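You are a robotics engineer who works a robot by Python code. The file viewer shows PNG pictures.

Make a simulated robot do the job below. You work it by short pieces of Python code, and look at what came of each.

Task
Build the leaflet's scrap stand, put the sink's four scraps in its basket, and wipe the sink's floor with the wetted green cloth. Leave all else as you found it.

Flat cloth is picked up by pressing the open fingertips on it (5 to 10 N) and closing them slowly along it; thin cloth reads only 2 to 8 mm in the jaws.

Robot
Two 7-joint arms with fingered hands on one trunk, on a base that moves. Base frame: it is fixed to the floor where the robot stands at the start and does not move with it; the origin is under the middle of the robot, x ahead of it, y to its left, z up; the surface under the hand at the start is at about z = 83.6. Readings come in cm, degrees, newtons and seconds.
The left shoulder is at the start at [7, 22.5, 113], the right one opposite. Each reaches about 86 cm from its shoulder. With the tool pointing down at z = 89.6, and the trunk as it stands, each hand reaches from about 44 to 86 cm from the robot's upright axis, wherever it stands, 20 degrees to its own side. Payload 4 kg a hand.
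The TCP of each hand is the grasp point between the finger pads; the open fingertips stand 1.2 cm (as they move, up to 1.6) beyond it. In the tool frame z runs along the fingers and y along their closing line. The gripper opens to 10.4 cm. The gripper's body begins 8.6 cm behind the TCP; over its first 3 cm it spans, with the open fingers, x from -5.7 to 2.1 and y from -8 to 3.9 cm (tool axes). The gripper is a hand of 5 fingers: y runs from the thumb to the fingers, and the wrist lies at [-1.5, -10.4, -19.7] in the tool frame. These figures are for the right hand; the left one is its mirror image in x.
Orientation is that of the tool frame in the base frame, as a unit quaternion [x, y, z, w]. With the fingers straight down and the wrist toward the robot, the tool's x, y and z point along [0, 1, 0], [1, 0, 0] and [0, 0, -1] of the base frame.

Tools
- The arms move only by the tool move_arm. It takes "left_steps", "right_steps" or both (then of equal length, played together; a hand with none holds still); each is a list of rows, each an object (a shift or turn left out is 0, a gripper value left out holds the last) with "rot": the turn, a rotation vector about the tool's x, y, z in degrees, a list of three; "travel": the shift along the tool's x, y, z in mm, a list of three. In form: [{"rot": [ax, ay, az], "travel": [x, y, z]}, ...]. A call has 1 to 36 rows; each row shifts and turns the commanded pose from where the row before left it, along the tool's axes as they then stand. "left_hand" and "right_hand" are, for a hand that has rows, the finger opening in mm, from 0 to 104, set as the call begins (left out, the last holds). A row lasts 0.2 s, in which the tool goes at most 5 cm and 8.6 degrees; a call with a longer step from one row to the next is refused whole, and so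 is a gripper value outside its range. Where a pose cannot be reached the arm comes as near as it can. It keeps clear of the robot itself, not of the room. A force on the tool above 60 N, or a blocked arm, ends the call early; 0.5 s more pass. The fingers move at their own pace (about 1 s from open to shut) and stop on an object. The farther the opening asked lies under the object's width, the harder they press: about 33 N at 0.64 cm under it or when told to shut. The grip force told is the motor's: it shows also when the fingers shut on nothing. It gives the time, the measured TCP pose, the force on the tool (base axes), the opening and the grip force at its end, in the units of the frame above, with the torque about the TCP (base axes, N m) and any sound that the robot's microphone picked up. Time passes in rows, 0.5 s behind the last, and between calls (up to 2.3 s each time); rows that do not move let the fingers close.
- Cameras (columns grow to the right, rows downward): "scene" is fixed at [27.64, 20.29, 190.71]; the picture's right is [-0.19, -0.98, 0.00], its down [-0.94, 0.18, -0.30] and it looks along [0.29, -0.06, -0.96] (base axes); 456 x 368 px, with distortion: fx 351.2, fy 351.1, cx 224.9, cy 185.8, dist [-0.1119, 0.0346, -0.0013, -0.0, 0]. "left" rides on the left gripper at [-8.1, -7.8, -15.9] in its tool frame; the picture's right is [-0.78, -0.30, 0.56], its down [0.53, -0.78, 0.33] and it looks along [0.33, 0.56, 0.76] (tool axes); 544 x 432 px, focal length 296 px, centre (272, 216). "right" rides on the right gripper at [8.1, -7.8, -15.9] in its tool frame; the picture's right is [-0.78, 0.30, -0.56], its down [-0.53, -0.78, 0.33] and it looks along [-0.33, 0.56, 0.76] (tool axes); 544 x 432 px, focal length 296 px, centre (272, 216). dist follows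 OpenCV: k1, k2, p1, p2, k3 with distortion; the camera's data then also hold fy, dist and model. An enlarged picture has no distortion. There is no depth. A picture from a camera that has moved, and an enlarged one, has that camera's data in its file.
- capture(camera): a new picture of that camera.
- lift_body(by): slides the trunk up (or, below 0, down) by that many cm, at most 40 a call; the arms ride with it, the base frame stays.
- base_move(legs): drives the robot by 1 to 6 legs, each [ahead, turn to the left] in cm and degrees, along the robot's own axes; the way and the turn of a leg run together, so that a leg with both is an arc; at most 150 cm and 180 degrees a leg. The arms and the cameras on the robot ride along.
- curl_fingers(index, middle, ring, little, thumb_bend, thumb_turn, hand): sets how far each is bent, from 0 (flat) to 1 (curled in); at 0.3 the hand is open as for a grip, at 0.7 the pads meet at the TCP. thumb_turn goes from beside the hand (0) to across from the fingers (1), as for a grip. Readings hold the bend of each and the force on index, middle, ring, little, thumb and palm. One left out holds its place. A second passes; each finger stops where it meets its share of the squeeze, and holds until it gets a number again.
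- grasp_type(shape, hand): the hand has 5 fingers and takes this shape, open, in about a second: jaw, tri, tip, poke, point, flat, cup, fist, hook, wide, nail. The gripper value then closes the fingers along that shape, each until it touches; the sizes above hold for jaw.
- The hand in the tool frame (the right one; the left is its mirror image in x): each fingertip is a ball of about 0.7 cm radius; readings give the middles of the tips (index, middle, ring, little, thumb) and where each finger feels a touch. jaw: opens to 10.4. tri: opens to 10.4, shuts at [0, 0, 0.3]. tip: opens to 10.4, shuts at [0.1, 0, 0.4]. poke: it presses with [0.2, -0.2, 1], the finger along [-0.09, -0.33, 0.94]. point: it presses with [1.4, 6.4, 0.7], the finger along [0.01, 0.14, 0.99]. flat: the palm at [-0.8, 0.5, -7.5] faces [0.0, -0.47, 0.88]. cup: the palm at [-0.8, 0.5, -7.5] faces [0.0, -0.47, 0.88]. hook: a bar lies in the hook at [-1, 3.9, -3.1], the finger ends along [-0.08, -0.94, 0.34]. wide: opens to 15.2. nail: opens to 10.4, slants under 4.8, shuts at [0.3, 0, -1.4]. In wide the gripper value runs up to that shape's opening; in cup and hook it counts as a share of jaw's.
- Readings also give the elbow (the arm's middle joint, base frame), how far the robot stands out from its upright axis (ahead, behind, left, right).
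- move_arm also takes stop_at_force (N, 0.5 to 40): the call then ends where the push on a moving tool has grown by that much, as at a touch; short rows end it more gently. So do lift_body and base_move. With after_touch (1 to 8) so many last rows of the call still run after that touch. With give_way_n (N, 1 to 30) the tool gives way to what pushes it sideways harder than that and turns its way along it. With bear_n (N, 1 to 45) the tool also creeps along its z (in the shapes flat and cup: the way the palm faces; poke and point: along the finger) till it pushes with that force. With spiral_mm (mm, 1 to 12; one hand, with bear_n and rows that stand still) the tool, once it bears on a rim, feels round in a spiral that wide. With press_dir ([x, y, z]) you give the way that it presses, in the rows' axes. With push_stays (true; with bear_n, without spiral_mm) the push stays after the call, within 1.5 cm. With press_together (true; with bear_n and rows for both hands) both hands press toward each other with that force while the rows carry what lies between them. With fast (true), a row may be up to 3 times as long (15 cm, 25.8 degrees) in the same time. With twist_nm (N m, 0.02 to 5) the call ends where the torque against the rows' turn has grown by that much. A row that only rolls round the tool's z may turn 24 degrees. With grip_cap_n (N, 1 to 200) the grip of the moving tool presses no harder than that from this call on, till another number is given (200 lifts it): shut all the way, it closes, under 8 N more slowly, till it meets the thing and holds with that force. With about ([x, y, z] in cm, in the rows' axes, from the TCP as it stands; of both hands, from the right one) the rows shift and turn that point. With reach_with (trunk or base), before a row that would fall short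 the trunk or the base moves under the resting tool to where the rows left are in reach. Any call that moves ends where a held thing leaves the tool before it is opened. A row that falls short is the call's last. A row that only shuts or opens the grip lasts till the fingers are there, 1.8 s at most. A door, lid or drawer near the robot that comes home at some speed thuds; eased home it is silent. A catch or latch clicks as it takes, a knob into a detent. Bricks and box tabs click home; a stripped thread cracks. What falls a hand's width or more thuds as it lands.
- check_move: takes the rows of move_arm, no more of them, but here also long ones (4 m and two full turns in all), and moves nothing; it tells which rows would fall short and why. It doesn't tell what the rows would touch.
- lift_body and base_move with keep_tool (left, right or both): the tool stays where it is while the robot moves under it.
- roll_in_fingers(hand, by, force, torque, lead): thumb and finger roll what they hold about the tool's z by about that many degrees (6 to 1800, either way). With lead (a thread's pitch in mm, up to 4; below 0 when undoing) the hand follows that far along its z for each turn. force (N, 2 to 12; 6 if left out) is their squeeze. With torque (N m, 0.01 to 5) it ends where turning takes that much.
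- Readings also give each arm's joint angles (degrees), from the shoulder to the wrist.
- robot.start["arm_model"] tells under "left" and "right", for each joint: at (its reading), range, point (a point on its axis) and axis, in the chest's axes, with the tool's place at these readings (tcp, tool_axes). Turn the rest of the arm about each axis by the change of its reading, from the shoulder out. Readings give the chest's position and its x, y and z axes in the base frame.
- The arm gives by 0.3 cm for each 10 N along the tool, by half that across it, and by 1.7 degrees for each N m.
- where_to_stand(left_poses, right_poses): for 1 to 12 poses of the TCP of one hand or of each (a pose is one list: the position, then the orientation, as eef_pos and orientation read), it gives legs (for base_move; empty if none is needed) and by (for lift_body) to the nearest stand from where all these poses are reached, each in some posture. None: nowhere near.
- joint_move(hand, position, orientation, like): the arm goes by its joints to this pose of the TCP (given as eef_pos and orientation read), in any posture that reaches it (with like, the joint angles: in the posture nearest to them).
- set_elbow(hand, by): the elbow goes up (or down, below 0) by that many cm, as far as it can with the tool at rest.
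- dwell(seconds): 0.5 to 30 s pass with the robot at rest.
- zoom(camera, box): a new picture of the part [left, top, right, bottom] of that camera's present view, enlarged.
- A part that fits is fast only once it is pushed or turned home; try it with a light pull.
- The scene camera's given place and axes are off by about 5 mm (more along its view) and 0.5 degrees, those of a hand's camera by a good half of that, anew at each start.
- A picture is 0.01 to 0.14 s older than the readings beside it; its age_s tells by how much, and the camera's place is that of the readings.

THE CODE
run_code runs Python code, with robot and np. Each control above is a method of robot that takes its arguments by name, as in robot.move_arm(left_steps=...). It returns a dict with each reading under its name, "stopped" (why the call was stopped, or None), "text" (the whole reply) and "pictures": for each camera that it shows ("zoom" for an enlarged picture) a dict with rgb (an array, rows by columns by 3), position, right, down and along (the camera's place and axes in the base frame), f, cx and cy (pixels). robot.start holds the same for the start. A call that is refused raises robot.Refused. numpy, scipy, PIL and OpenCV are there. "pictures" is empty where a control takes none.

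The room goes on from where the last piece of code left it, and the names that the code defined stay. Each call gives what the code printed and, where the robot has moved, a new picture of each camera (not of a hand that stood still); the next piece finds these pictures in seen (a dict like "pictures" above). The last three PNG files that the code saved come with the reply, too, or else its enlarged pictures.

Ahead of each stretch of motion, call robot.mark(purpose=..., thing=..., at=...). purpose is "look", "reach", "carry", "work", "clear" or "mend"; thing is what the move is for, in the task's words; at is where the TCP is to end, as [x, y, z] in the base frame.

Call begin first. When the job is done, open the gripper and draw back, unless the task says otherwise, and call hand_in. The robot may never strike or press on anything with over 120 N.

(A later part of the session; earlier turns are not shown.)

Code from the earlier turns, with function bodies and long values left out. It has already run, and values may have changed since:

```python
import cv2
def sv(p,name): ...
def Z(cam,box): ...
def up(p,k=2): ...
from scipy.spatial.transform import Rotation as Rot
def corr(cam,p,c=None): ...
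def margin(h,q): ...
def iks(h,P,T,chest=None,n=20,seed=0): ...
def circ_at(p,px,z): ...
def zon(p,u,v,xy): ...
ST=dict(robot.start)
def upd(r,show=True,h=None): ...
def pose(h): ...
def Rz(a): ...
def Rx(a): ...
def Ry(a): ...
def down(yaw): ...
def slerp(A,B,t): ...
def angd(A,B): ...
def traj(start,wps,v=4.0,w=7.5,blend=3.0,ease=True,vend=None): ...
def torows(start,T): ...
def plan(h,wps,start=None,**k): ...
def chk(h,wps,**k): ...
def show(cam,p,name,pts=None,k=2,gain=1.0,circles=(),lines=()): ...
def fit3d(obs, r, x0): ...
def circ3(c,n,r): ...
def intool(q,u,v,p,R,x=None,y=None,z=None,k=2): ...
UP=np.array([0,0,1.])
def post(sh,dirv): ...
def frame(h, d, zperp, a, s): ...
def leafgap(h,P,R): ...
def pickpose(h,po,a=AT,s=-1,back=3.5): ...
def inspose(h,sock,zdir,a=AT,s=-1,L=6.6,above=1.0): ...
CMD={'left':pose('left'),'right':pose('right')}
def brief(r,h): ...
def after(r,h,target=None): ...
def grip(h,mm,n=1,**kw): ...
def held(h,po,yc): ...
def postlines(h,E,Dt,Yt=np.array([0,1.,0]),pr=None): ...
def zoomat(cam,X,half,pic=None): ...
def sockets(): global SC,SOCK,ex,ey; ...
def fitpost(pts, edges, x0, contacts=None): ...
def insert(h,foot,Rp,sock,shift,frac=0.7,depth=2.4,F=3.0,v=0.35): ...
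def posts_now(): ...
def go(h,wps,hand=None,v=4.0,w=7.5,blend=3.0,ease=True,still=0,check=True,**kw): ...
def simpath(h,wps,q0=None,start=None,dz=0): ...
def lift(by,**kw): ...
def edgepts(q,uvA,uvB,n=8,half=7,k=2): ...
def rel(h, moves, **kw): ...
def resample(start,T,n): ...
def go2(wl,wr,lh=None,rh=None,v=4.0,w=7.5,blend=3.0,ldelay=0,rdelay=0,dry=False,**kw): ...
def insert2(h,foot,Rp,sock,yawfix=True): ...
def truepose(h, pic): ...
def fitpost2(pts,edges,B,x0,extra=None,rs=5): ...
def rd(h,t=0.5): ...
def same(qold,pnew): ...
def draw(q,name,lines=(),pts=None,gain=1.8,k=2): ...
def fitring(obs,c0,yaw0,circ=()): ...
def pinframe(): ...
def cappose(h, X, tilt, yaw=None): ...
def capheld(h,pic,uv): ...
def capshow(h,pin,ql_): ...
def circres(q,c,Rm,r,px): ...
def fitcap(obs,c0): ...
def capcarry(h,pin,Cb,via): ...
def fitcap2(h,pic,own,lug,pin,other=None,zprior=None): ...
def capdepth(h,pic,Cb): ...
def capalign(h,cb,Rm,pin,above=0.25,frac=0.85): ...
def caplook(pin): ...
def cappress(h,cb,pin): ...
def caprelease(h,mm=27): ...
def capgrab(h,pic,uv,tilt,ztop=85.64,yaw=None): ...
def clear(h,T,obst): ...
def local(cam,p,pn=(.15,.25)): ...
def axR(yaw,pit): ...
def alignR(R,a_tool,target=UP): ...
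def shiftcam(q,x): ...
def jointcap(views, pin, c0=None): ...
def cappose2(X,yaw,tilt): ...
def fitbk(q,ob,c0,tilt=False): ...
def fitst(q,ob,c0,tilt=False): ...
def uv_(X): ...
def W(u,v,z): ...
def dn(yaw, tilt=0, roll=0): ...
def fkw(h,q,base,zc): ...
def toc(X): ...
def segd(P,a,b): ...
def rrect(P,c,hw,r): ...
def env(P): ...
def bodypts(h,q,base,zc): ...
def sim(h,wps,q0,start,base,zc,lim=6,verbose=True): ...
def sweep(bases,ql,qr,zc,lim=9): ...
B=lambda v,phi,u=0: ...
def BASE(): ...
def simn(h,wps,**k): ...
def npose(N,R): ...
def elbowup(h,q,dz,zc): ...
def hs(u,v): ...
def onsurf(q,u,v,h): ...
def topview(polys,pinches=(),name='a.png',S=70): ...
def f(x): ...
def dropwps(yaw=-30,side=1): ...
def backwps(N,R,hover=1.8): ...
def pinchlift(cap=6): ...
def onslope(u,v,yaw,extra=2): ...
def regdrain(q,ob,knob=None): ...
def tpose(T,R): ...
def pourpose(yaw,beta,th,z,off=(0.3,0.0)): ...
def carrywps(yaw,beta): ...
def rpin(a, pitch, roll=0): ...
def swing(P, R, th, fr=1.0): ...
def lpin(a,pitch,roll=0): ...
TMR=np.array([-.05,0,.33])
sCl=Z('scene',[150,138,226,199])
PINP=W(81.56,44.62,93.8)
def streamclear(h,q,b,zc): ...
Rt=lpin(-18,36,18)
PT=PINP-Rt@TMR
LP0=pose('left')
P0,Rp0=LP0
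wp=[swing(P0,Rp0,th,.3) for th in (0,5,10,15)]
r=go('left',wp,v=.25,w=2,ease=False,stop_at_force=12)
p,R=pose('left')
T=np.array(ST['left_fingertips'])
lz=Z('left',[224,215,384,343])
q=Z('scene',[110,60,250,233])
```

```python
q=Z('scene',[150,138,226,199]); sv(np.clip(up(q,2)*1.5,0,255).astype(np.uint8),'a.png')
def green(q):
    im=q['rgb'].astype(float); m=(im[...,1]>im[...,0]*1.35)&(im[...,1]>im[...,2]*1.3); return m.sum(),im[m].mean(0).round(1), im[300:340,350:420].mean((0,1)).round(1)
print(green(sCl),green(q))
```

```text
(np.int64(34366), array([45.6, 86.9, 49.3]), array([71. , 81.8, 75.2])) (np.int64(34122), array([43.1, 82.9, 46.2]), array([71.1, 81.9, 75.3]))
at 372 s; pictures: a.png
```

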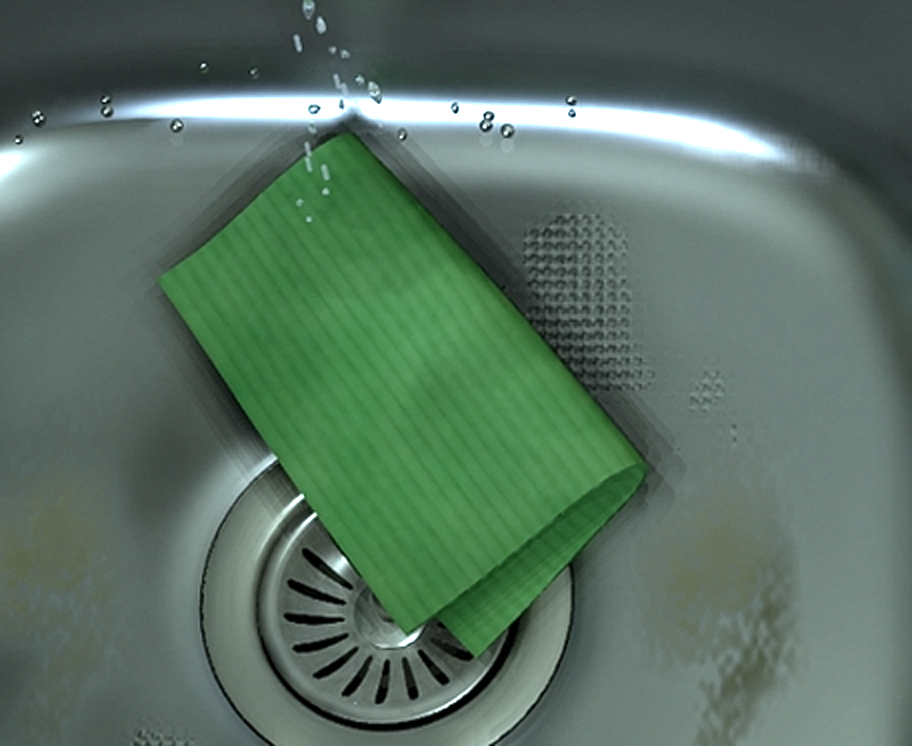

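```python
for i in range(3):
    r=robot.dwell(seconds=1.5); upd(r,False)
    q=Z('scene',[150,138,226,199]); print(r['time_s'],green(q), r.get('heard'))
sv(np.clip(up(q,2)*1.5,0,255).astype(np.uint8),'a.png')
pl=robot.capture(camera='left')['pictures']['left']; show('left',pl,'b.png',gain=1.5)
```

```text
375.5 (np.int64(34078), array([41.7, 80.7, 44.6]), array([71. , 81.8, 75.2])) None
377.3 (np.int64(33335), array([41.1, 79.7, 44.1]), array([71. , 81.8, 75.3])) None
379.0 (np.int64(33946), array([40.5, 78.9, 43.3]), array([71. , 81.8, 75.3])) None
at 380 s; pictures: scene, a.png, b.png
```

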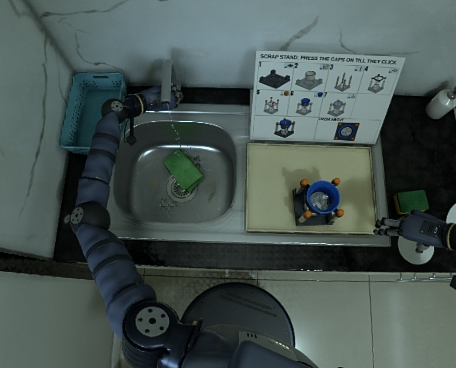

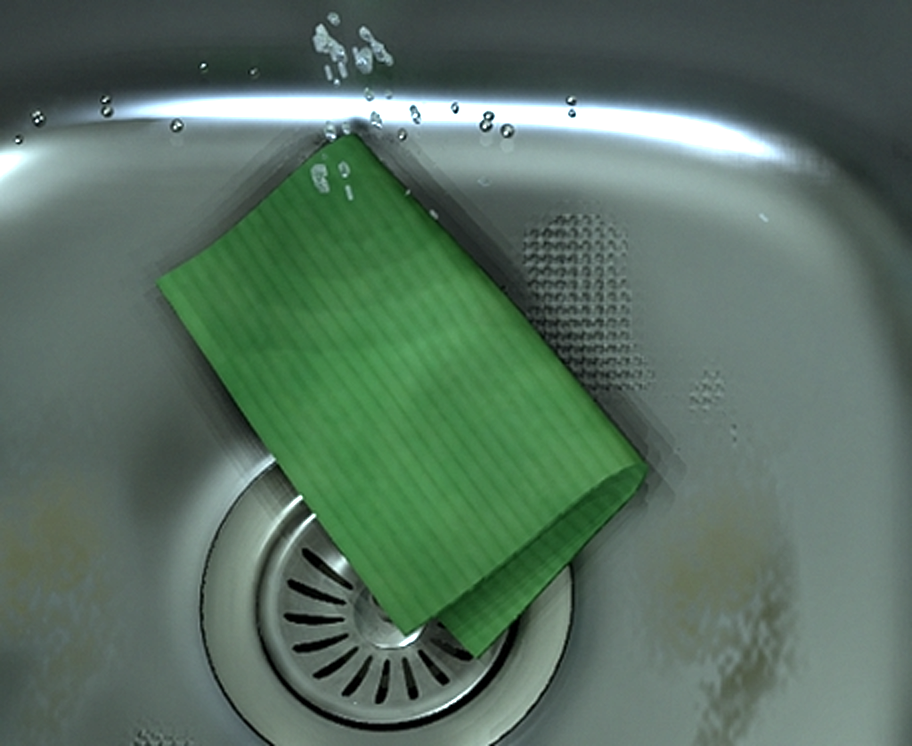

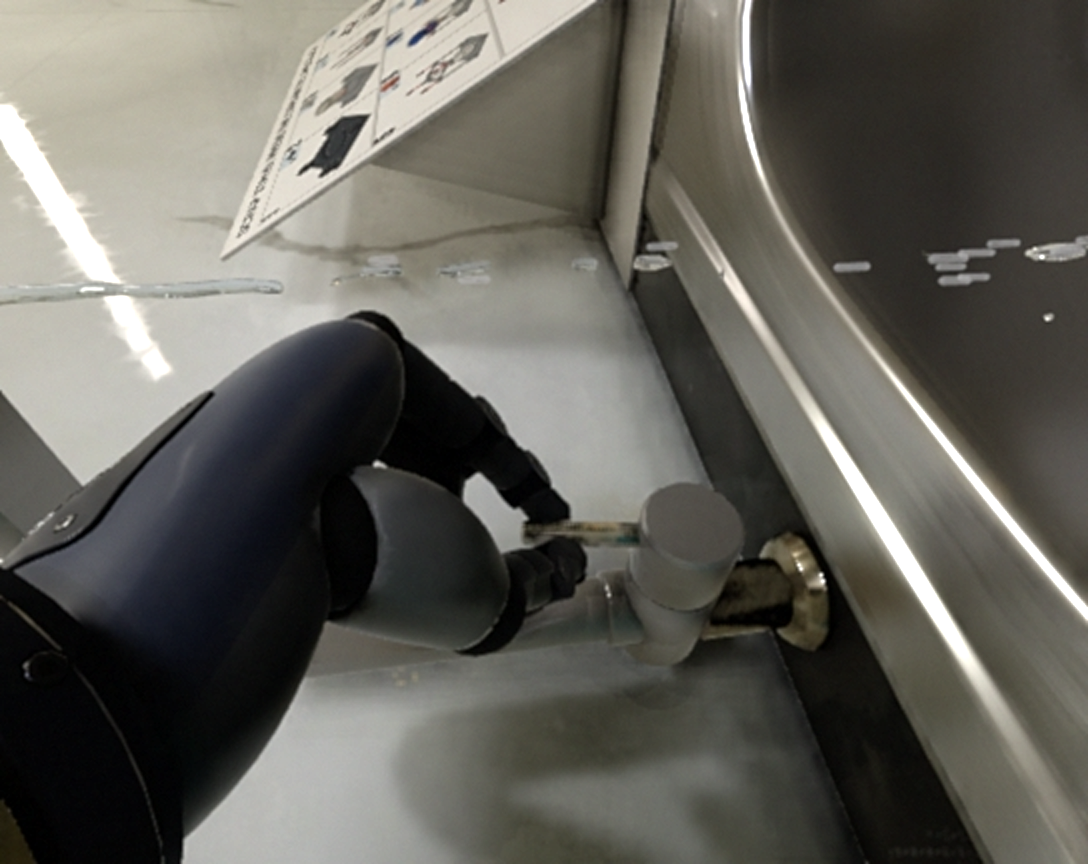

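```python
def wetprof(q):
    a=cv2.GaussianBlur(q['rgb'].astype(np.float32),(0,0),5)[...,1]; d=cv2.GaussianBlur(sCl['rgb'].astype(np.float32),(0,0),5)[...,1]
    A=np.array([275,235])/2; B_=np.array([500,530])/2
    return [round(float(a[int(y),int(x)]/d[int(y),int(x)]),2) for x,y in [A+(B_-A)*t for t in np.linspace(0,1,8)]]
print(wetprof(q))
q=Z('scene',[150,138,226,199]); print(wetprof(q))
```

```text
[0.71, 0.8, 0.93, 0.99, 1.06, 1.0, 0.95, 0.91]
[0.7, 0.77, 0.91, 0.96, 1.05, 1.0, 0.94, 0.9]
at 382 s; pictures: 706_zoom.png
```

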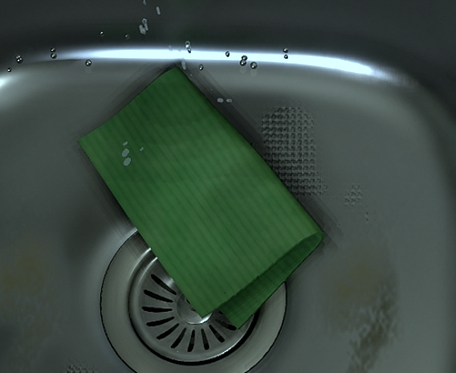

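```python
def swing2(th,yaw):
    P,R=swing(P0,Rp0,th,.3); T=P+R@TMR; G=Rot.from_rotvec(UP*np.radians(yaw)).as_matrix(); return T-G@R@TMR,G@R
wp=[swing2(19,-2.5),swing2(23,-5)]
q1=simn('left',wp,lim=4); b,zc=BASE(); print(streamclear('left',q1,b,zc))
robot.mark(purpose='work',thing='tap lever, opening',at=[float(x) for x in wp[-1][0]])
r=go('left',wp,v=.3,w=2.5,ease=False,stop_at_force=10)
p,R=pose('left'); print(toc(p-P0).round(2))
for i in range(2):
    r=robot.dwell(seconds=2.5); upd(r,False)
    q=Z('scene',[150,138,226,199]); print(r['time_s'],wetprof(q), r.get('heard'))
sv(np.clip(up(q,2)*1.5,0,255).astype(np.uint8),'a.png')
pl=robot.capture(camera='left')['pictures']['left']; show('left',pl,'b.png',gain=1.5)
q=Z('scene',[100,75,260,235]); sv(np.clip(up(q,2)*1.6,0,255).astype(np.uint8),'c.png')
```

```text
end [  56.   50.  -43.   44.  125.  -58. -136.] lim {} err 0.0 elbow [ 39.  58. 108.] {'tap': (2.5, 'pipL')}
[(1.7, 'palm'), (2.2, 'mcpI')]
t=383.6 left pos=[89.1, 23.71, 93.79] F=[2.4, 2.2, 2.4] T=[0.12, -0.04, 0.06] w=0.53 gf=13.6 ff=[12.8, 0.0, 0.1, 0.1, 16.2, 0.1] q=[55.8, 50.5, -43.2, 44.3, 124.0, -57.4, -135.2] elbow=[50.59, 47.62, 108.03] chest=[4.36, 20.25, 119.26]
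  tips [[-0.1, 0.85, 0.32], [0.88, -0.2, -5.96], [2.47, -0.37, -6.54], [3.69, -0.48, -7.08], [-0.01, -0.9, 0.16]] touch [[-0.11, 0.52, 0.23], None, None, None, [-0.21, -0.53, 0.3]]
  err [0.16 0.24 0.22] 0.62 rows 3
[[ 0.1  -1.36 -0.08]]
386.2 [0.68, 0.78, 0.9, 0.94, 1.06, 1.01, 0.96, 0.9] None
389.0 [0.7, 0.78, 0.9, 0.92, 1.04, 1.0, 0.97, 0.91] None
at 391 s; pictures: scene, left, a.png, b.png, c.png
```

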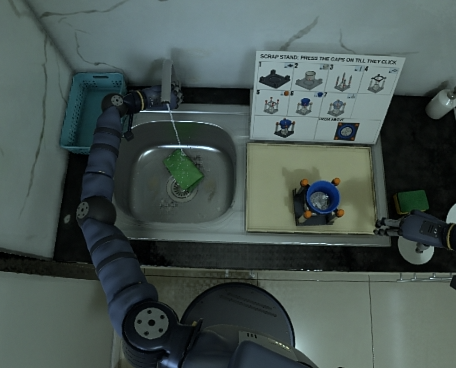

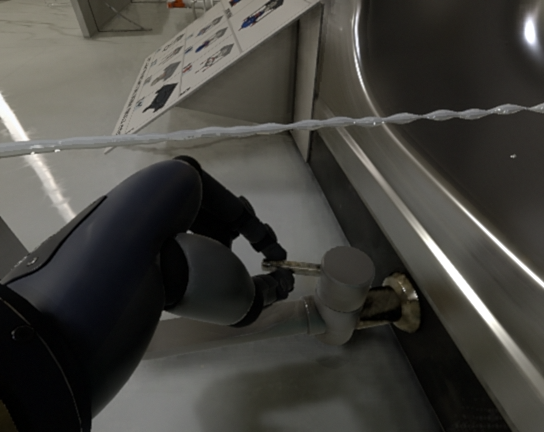

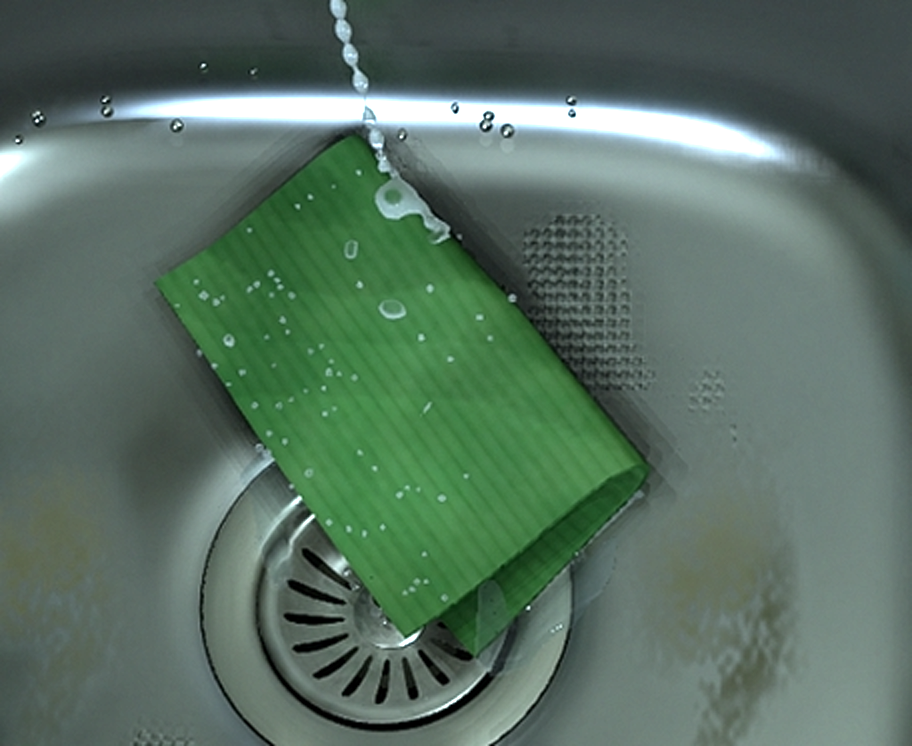

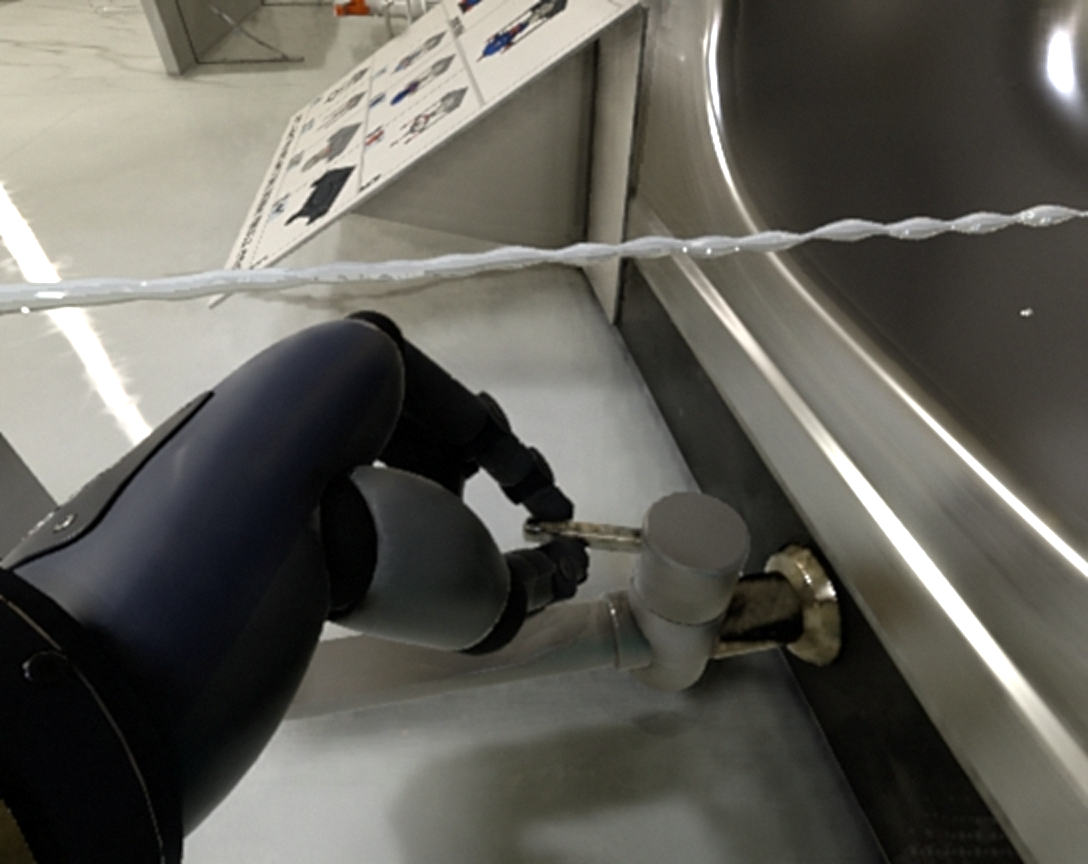

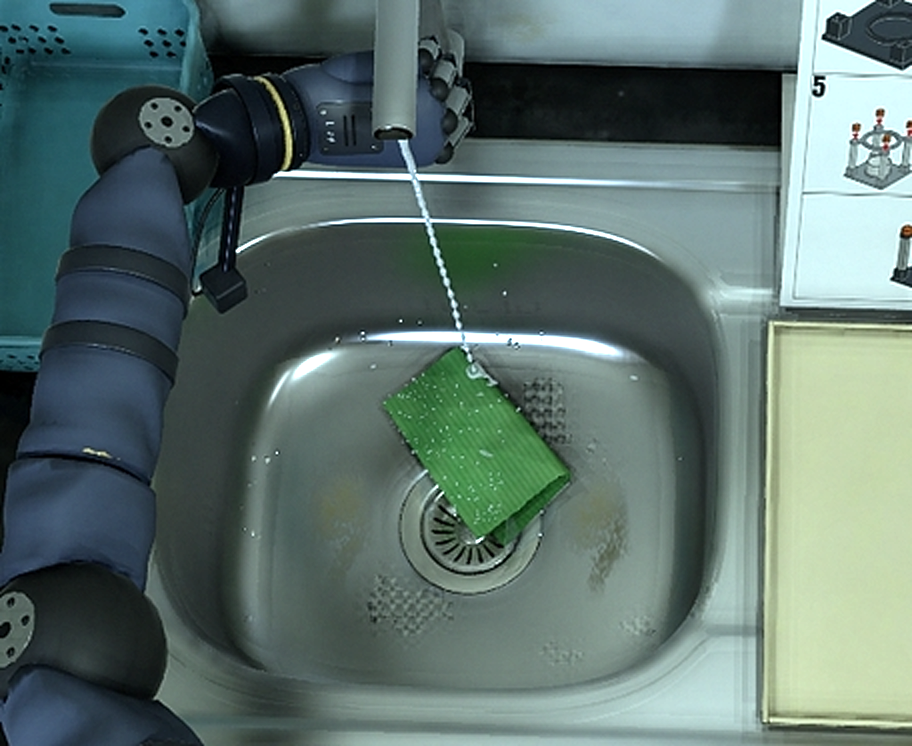

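```python
r=robot.dwell(seconds=6); upd(r,False)
q=Z('scene',[150,138,226,199]); print(r['time_s'],wetprof(q))
a=cv2.GaussianBlur(q['rgb'].astype(np.float32),(0,0),1.5)[...,1]; d=cv2.GaussianBlur(sCl['rgb'].astype(np.float32),(0,0),1.5)[...,1]
print([round(float(a[y//2,x//2]/d[y//2,x//2]),2) for x,y in((478,630),(510,595),(545,562),(580,530))], q['rgb'][312:318,232:238].mean((0,1)), sCl['rgb'][312:318,232:238].mean((0,1)))
sv(np.clip(up(q,2)*1.5,0,255).astype(np.uint8),'a.png')
```

```text
399.1 [0.71, 0.82, 0.9, 0.95, 1.01, 1.01, 0.96, 0.91]
[0.72, 0.66, 0.77, 0.9] [21.72 49.64 24.11] [38.97 80.03 41.03]
at 399 s; pictures: scene, a.png
```

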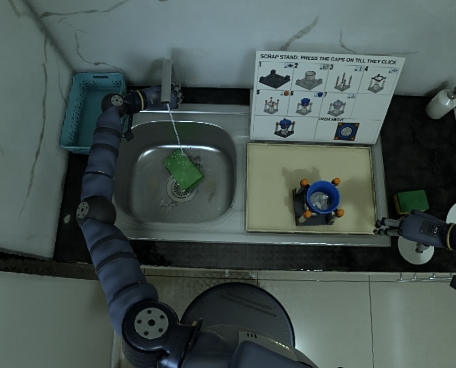

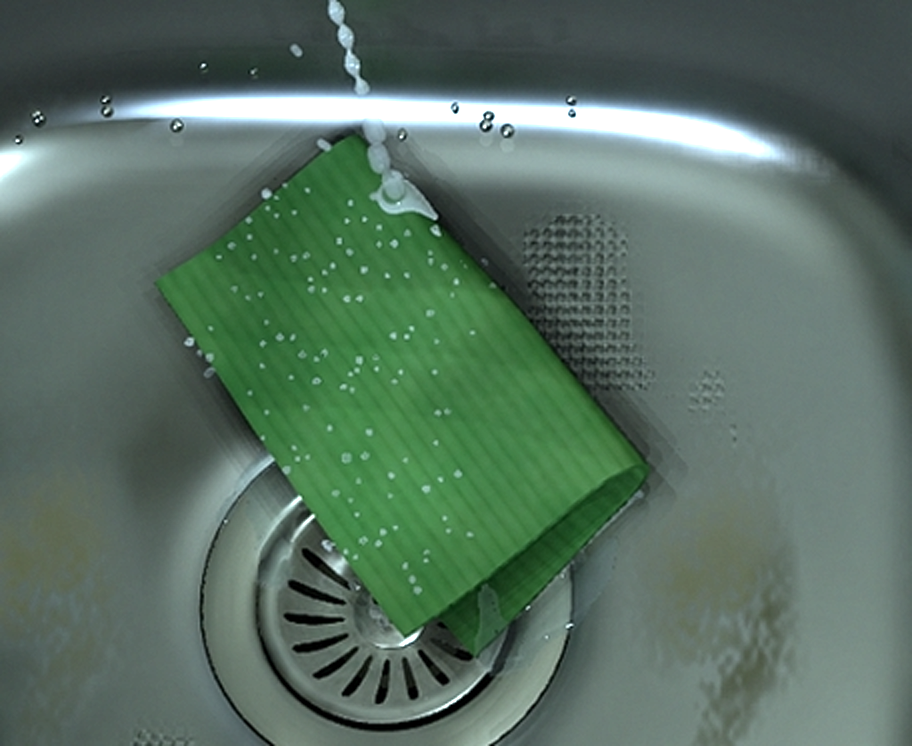

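```python
CMD['left']=pose('left')
wp=[swing2(10,-2),swing2(0,0),swing2(-12,0)]
robot.mark(purpose='work',thing='tap lever, shutting',at=[float(x) for x in P0])
r=go('left',wp,v=.3,w=2.5,ease=False,stop_at_force=9)
p,R=pose('left'); print(toc(p-P0).round(2), toc(np.array(r['left_ft_force'])).round(1)); T=np.array(ST['left_fingertips']); print(toc(p+T@R.T).round(2))
lz=Z('left',[224,215,384,343]); draw(corr('left',lz),'a.png',pts={'P':PINP,'top':W(81.56,44.62,94.85)},gain=1.5)
q=Z('scene',[100,75,260,235]); sv(np.clip(up(q,2)*1.6,0,255).astype(np.uint8),'c.png')
```

```text
t=401.6 left pos=[89.49, 25.23, 94.02] F=[3.1, -4.0, 4.4] T=[0.04, -0.03, -0.02] w=0.6 gf=13.9 ff=[14.1, 0.0, 0.1, 0.1, 11.9, 0.1] q=[50.8, 49.7, -35.4, 40.8, 132.3, -58.1, -137.8] elbow=[50.11, 47.93, 106.6] chest=[4.22, 20.27, 119.35]
  tips [[-0.12, 1.04, 0.39], [0.88, -0.2, -5.96], [2.47, -0.37, -6.54], [3.69, -0.48, -7.08], [-0.04, -0.83, 0.2]] touch [[-0.1, 0.57, 0.2], None, None, None, [-0.22, -0.32, 0.19]]
  err [-0.02 -0.68  0.26] 0.57 rows 8
[[0.14 0.21 0.15]] [[ 3.9 -3.2  4.4]]
[[ 81.48  43.84  94.03]
 [ 77.38  47.03  98.01]
 [ 77.95  47.63  99.5 ]
 [ 78.31  48.09 100.7 ]
 [ 81.62  45.67  93.62]]
at 403 s; pictures: scene, left, a.png, c.png
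```

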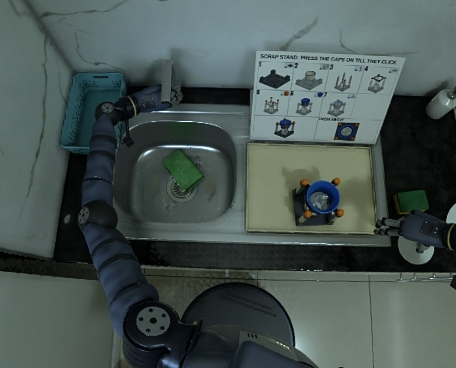

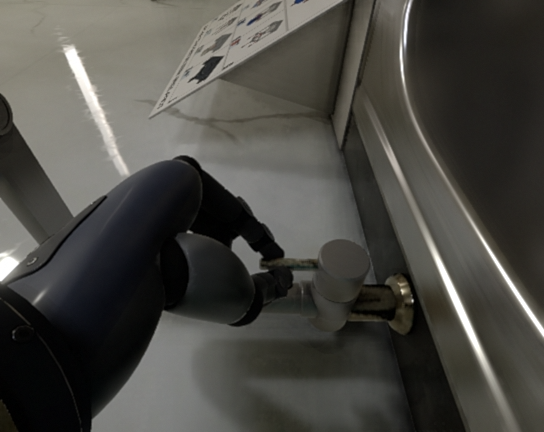

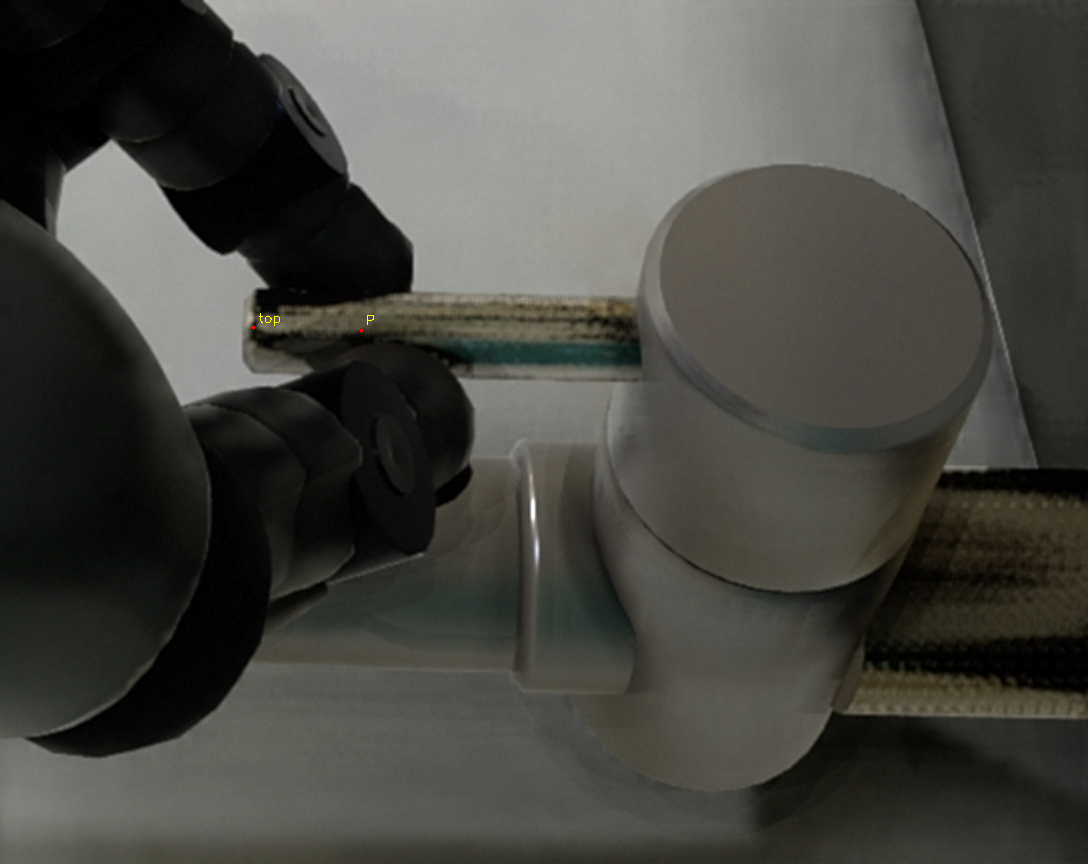

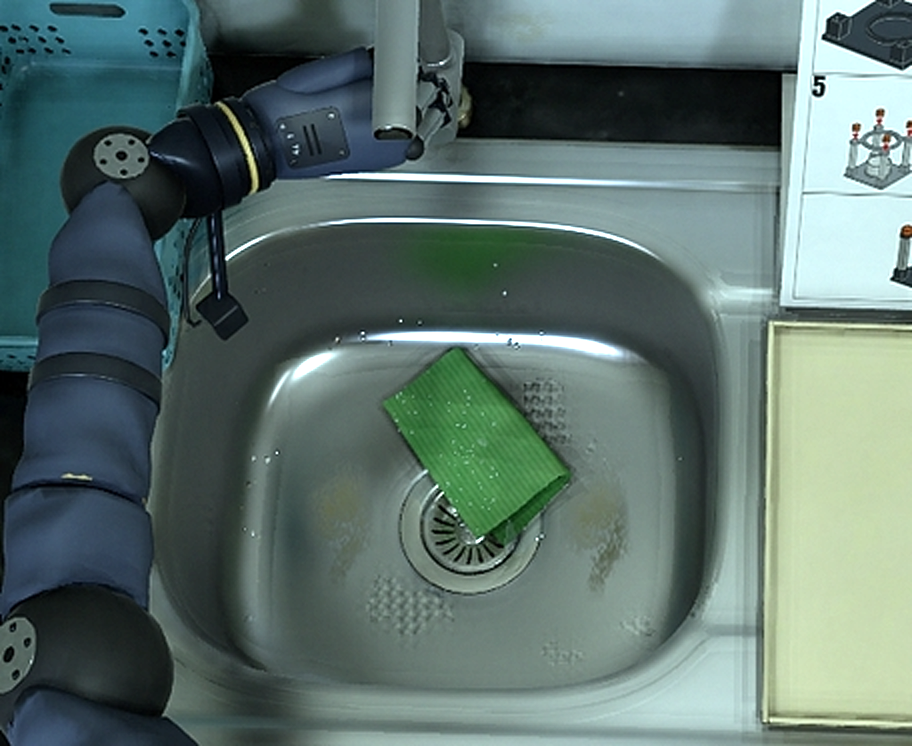

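```python
p,R0=pose('left')
robot.mark(purpose='clear',thing='tap lever',at=[float(x) for x in p-5*R0[:,2]])
r=grip('left',30,n=1,grip_cap_n=200)
CMD['left']=pose('left'); p,R0=pose('left')
Rq=dn(-50,5); PQ=W(66.1,43.9,67.2)
wp=[(p-4.5*R0[:,2],R0),(W(68,48,89),slerp(R0,Rq,.45)),(W(65.5,44.5,78),Rq),(PQ-5*Rq[:,2],Rq)]
q1=simn('left',wp); b,zc=BASE(); sim('left',[(PQ,Rq)],q1,None,b,zc)
robot.mark(purpose='reach',thing='wetted green cloth',at=[float(x) for x in PQ])
r=go('left',wp,v=4,w=7,blend=3)
r=robot.grasp_type(shape='jaw',hand='left'); upd(r,False); brief(r,'left')
lW=robot.capture(camera='left')['pictures']['left']
show('left',lW,'a.png',gain=1.7,pts={'T':PQ-[0,0,1.5]-3.2*Rq[:,1],'I':PQ-[0,0,1.5]+3.2*Rq[:,1]-.6*Rq[:,0],'R':PQ-[0,0,1.5]+3.2*Rq[:,1]+2.7*Rq[:,0]})
q=Z('scene',[135,52,211,113]); sv(np.clip(up(q,2)*1.6,0,255).astype(np.uint8),'b.png')
```

```text
t=405.2 left pos=[89.39, 25.03, 93.95] F=[0.09, -0.34, 0.4] T=[0.01, -0.01, -0.02] w=3.06 gf=0.1 ff=[0.0, 0.0, 0.1, 0.0, 0.0, 0.1] q=[51.0, 49.6, -35.4, 40.7, 132.0, -58.1, -137.6] elbow=[49.75, 47.91, 106.43] chest=[4.34, 20.24, 119.28]
  end [ 38.  59. -62.  65. 113. -31. -57.] lim {} err 0.01 elbow [ 33.  63. 105.] {'teal': (4.5, 'cam'), 'tap': (2.9, 'mcpL'), 'wallL': (4.0, 'elbow'), 'rim': (4.5, 'mcpL')}
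  end [ 36.  51. -59.  54. 118. -32. -68.] lim {} err 0.0 elbow [ 33.  60. 102.] {'rim': (3.8, 'mcpL'), 'teal': (5.4, 'wrist')}
t=408.5 left pos=[74.14, 28.61, 72.08] F=[-0.4, -0.2, 0.3] T=[0.0, -0.01, 0.01] w=3.06 gf=0.1 ff=[0.1, 0.0, 0.0, 0.1, 0.0, 0.0] q=[36.6, 58.8, -59.8, 65.1, 112.2, -31.9, -57.0] elbow=[45.85, 53.64, 105.34] chest=[4.38, 20.24, 119.49]
  err [-0.03  0.53 -0.1 ] 0.34 rows 13
t=409.5 left pos=[73.97, 28.74, 72.12] F=[0.5, -0.1, -0.3] T=[0.0, -0.03, -0.02] w=9.35 gf=0.0 ff=[0.1, 0.1, 0.1, 0.0, 0.0, 0.0] q=[36.6, 58.9, -59.9, 65.1, 112.2, -31.8, -57.0] elbow=[45.67, 53.72, 105.48] chest=[4.37, 20.25, 119.49]
at 410 s; pictures: scene, left, a.png, b.png
```

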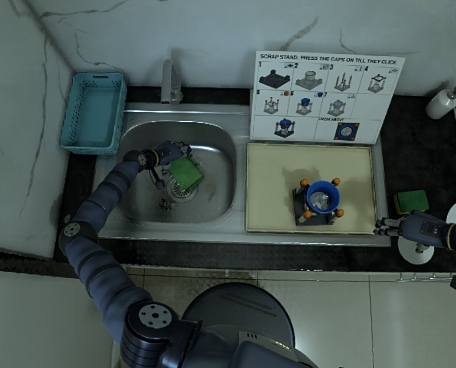

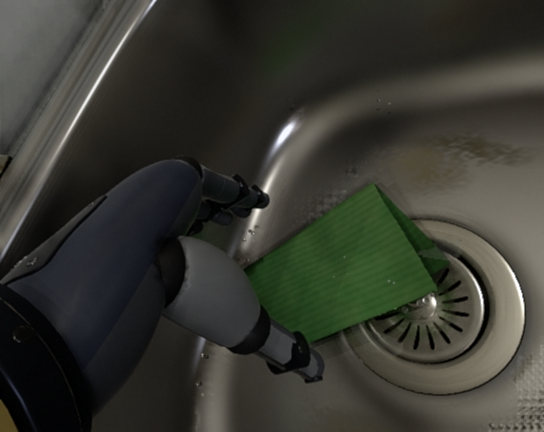

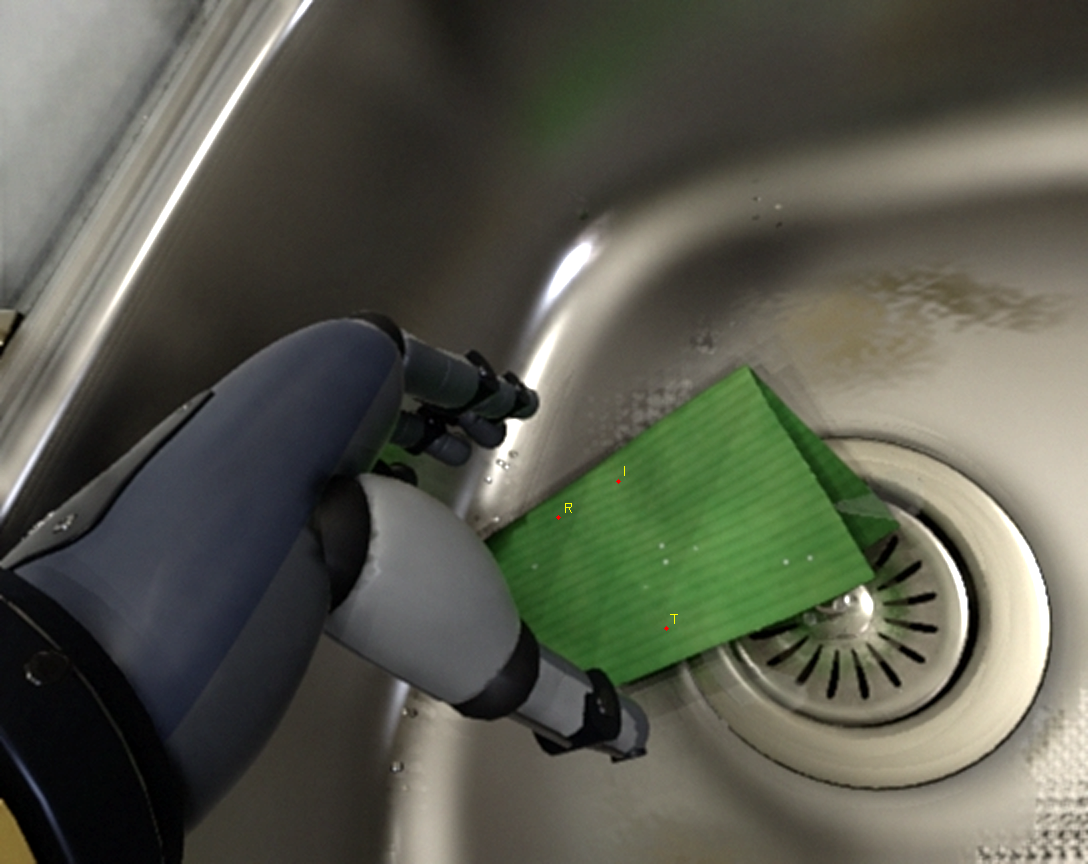

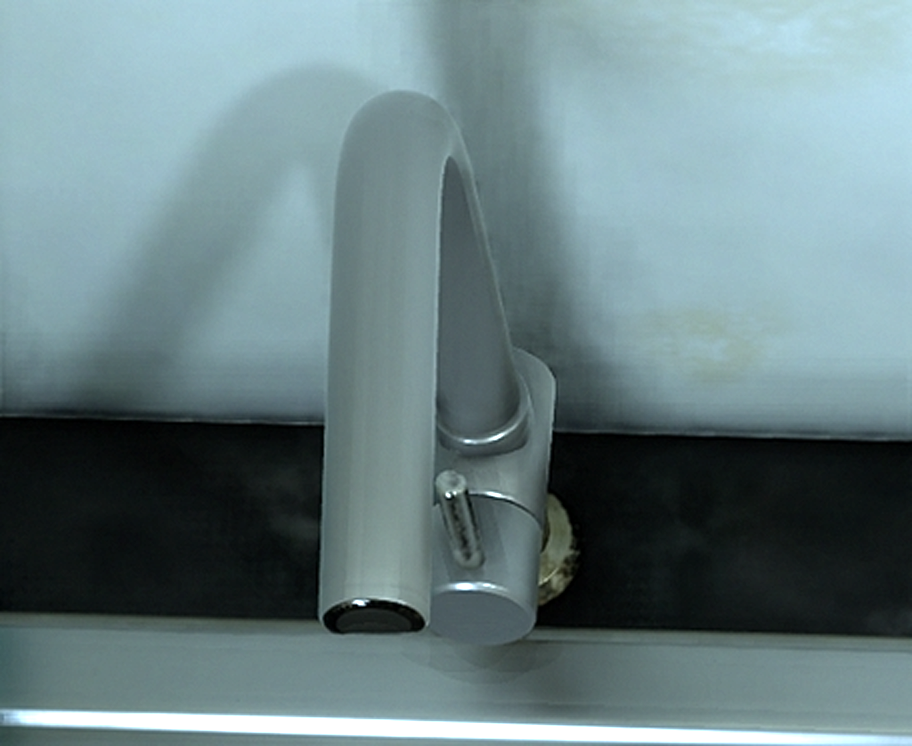

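```python
CMD['left']=pose('left')
r=go('left',[(PQ,Rq)],hand=42,v=1.8)
r=robot.move_arm(left_steps=[{'travel':[0,0,0]}]*5,bear_n=7); upd(r,False); brief(r,'left')
p,R=pose('left'); T=np.array(ST['left_fingertips']); X=toc(p+T@R.T); print(X.round(2),[round(x[2]-.7-hs(x[0],x[1]),2) for x in X])
F=R.T@np.array(r['left_ft_force']); Tq=R.T@np.array(r['left_ft_torque']); print('F tool',F.round(1),'centre y',100*Tq[0]/F[2],'x',-100*Tq[1]/F[2])
pl=robot.capture(camera='left')['pictures']['left']; show('left',pl,'a.png',gain=1.8)
```

```text
t=414.5 left pos=[74.46, 27.57, 67.02] F=[0.1, 1.0, -0.3] T=[0.0, -0.01, -0.01] w=3.74 gf=20.9 ff=[0.0, 0.1, 0.1, 0.0, 0.0, 0.0] q=[34.8, 50.1, -57.1, 52.7, 116.8, -32.7, -68.2] elbow=[45.84, 50.02, 101.78] chest=[4.36, 20.24, 119.45]
  err [ 0.1  -0.12 -0.18] 0.48 rows 5
t=415.2 left pos=[74.44, 27.54, 66.99] F=[-0.9, 0.1, 0.0] T=[0.01, 0.0, -0.01] w=4.14 gf=0.0 ff=[0.0, 0.0, 0.0, 0.0, 0.0, 0.0] q=[34.8, 50.0, -57.1, 52.6, 116.7, -32.7, -68.2] elbow=[46.05, 49.68, 101.59] chest=[4.36, 20.25, 119.45]
  >> stopped in row 1 (left hand): the held thing left the tool; the commanded pose is now the measured one
[[67.61 41.24 66.87]
 [68.83 42.32 66.86]
 [70.09 43.37 67.29]
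 [71.45 44.31 68.38]
 [64.41 46.06 66.45]] [np.float64(1.17), np.float64(1.12), np.float64(1.55), np.float64(2.64), np.float64(1.1)]
F tool [-0.8 -0.5 -0. ] centre y -23.008316104307855 x 9.364928715441483
at 415 s; pictures: scene, left, a.png
```

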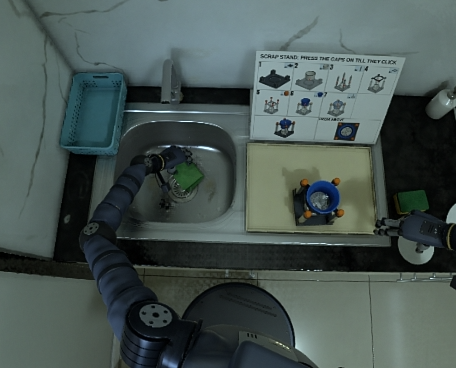

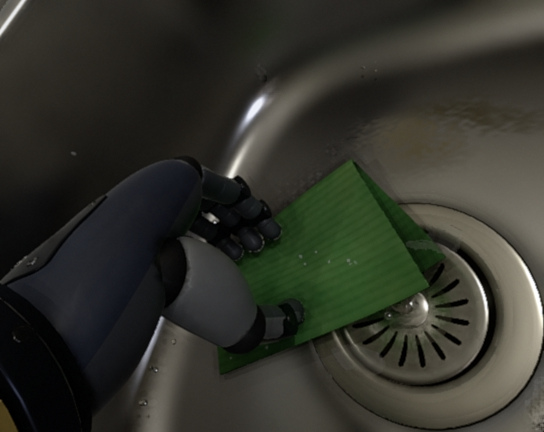

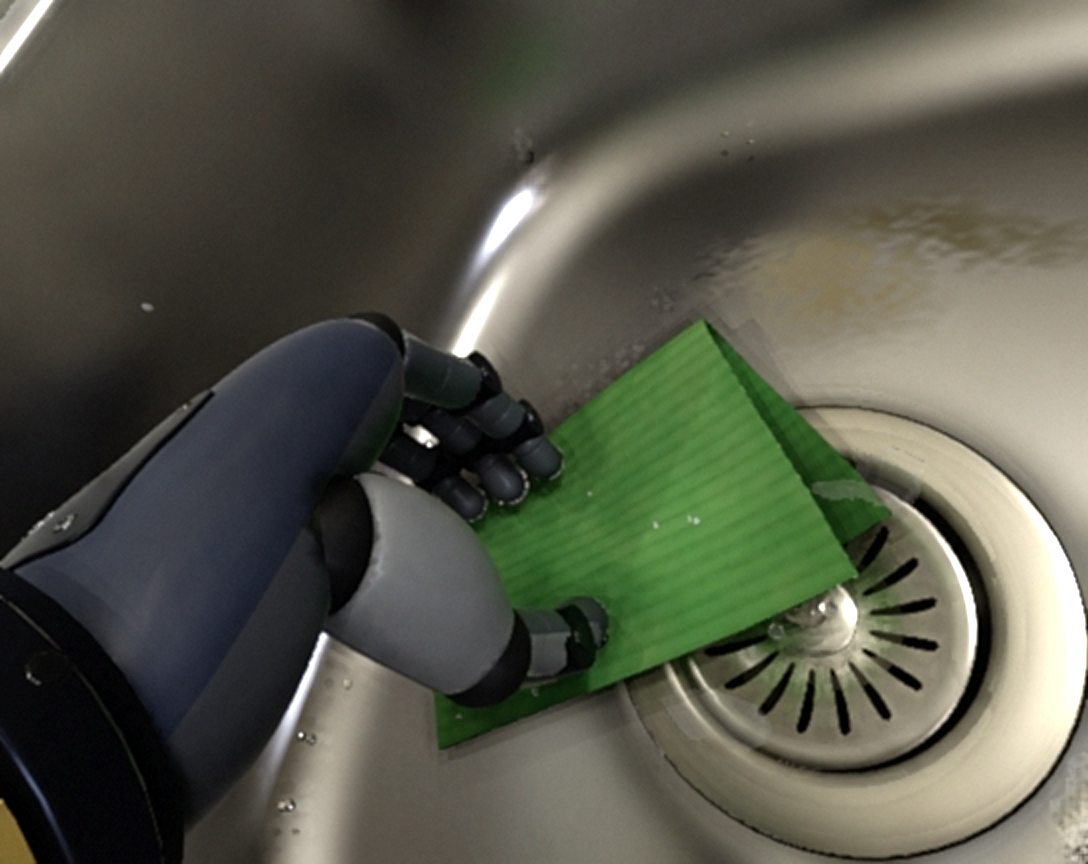

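```python
r=robot.move_arm(left_steps=[{'travel':[0,0,0]}]*6,bear_n=7); upd(r,False); brief(r,'left')
def tipinfo():
    p,R=pose('left'); T=np.array(ST['left_fingertips']); X=toc(p+T@R.T); print(X.round(2).tolist(),[round(float(x[2]-.7-hs(x[0],x[1])),2) for x in X])
    F=R.T@np.array(ST['left_ft_force']); Tq=R.T@np.array(ST['left_ft_torque']); print('F tool',F.round(1),'centre y',round(100*Tq[0]/F[2],1),'x',round(-100*Tq[1]/F[2],1))
tipinfo()
```

```text
t=419.7 left pos=[74.41, 27.5, 66.46] F=[-0.87, 0.39, 4.06] T=[-0.08, -0.11, 0.0] w=4.01 gf=0.1 ff=[0.0, 0.1, 0.1, 0.0, 0.1, 0.0] q=[34.3, 48.8, -55.8, 50.7, 117.4, -32.9, -70.5] elbow=[45.88, 49.56, 101.09] chest=[4.21, 20.16, 119.47]
[[67.5, 41.1, 66.33], [68.8, 42.37, 66.33], [70.13, 43.45, 66.68], [71.42, 44.28, 67.89], [64.38, 45.93, 65.9]] [0.64, 0.59, 0.94, 2.15, 0.56]
F tool [-1.5 -0.1 -6.4] centre y 1.9 x 0.9
at 420 s; pictures: scene, left
```

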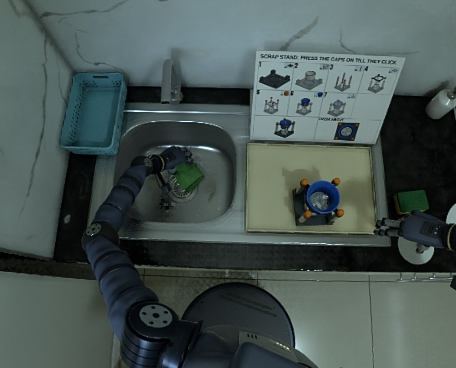

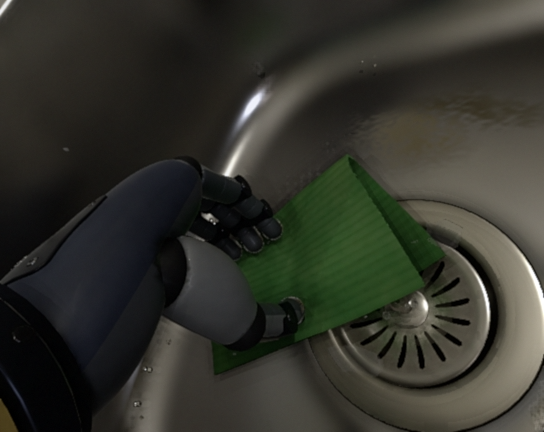

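```python
robot.mark(purpose='work',thing='wetted green cloth, pinched up',at=[float(x) for x in pose('left')[0]])
r=robot.move_arm(left_steps=[{'rot':[-0.8,0,0],'travel':[0,0,0.3]}]+[{'travel':[0,0,0]}]*7,left_hand=0,grip_cap_n=7.5,bear_n=7); upd(r,False); brief(r,'left'); tipinfo()
r=grip('left',0,n=3,grip_cap_n=200,bear_n=7); tipinfo()
pl=robot.capture(camera='left')['pictures']['left']; show('left',pl,'a.png',gain=1.8)
q=Z('scene',[150,138,226,199]); sv(np.clip(up(q,2)*1.6,0,255).astype(np.uint8),'b.png')
```

```text
t=422.2 left pos=[74.57, 27.16, 66.54] F=[-0.07, -1.71, 7.62] T=[-0.01, -0.14, -0.03] w=0.14 gf=1.6 ff=[0.1, 0.0, 0.0, 0.0, 0.0, 0.0] q=[33.9, 48.4, -54.8, 50.3, 118.4, -33.1, -71.9] elbow=[45.83, 49.5, 100.74] chest=[4.2, 20.11, 119.47]
[[66.31, 42.54, 66.09], [67.67, 43.75, 66.3], [68.67, 45.16, 66.5], [69.78, 46.19, 67.72], [65.3, 44.58, 65.94]] [0.58, 0.63, 0.76, 1.98, 0.54]
F tool [-1.3  3.7 -8.7] centre y 0.8 x 1.3
t=423.4 left pos=[74.44, 27.47, 66.57] F=[-0.44, -0.52, 7.76] T=[-0.01, -0.06, -0.02] w=0.0 gf=32.7 ff=[0.0, 0.1, 0.0, 0.0, 0.1, 0.0] q=[33.8, 48.7, -54.8, 50.5, 118.2, -33.1, -71.6] elbow=[45.7, 49.76, 100.79] chest=[4.21, 20.16, 119.47]
[[66.12, 42.81, 66.12], [67.22, 43.95, 66.31], [68.33, 45.52, 66.43], [69.43, 46.42, 67.82], [65.42, 44.46, 66.22]] [0.63, 0.69, 0.69, 2.08, 0.81]
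F tool [ 0.7  1.4 -8. ] centre y 0.5 x 0.6
at 424 s; pictures: scene, left, a.png, b.png
```

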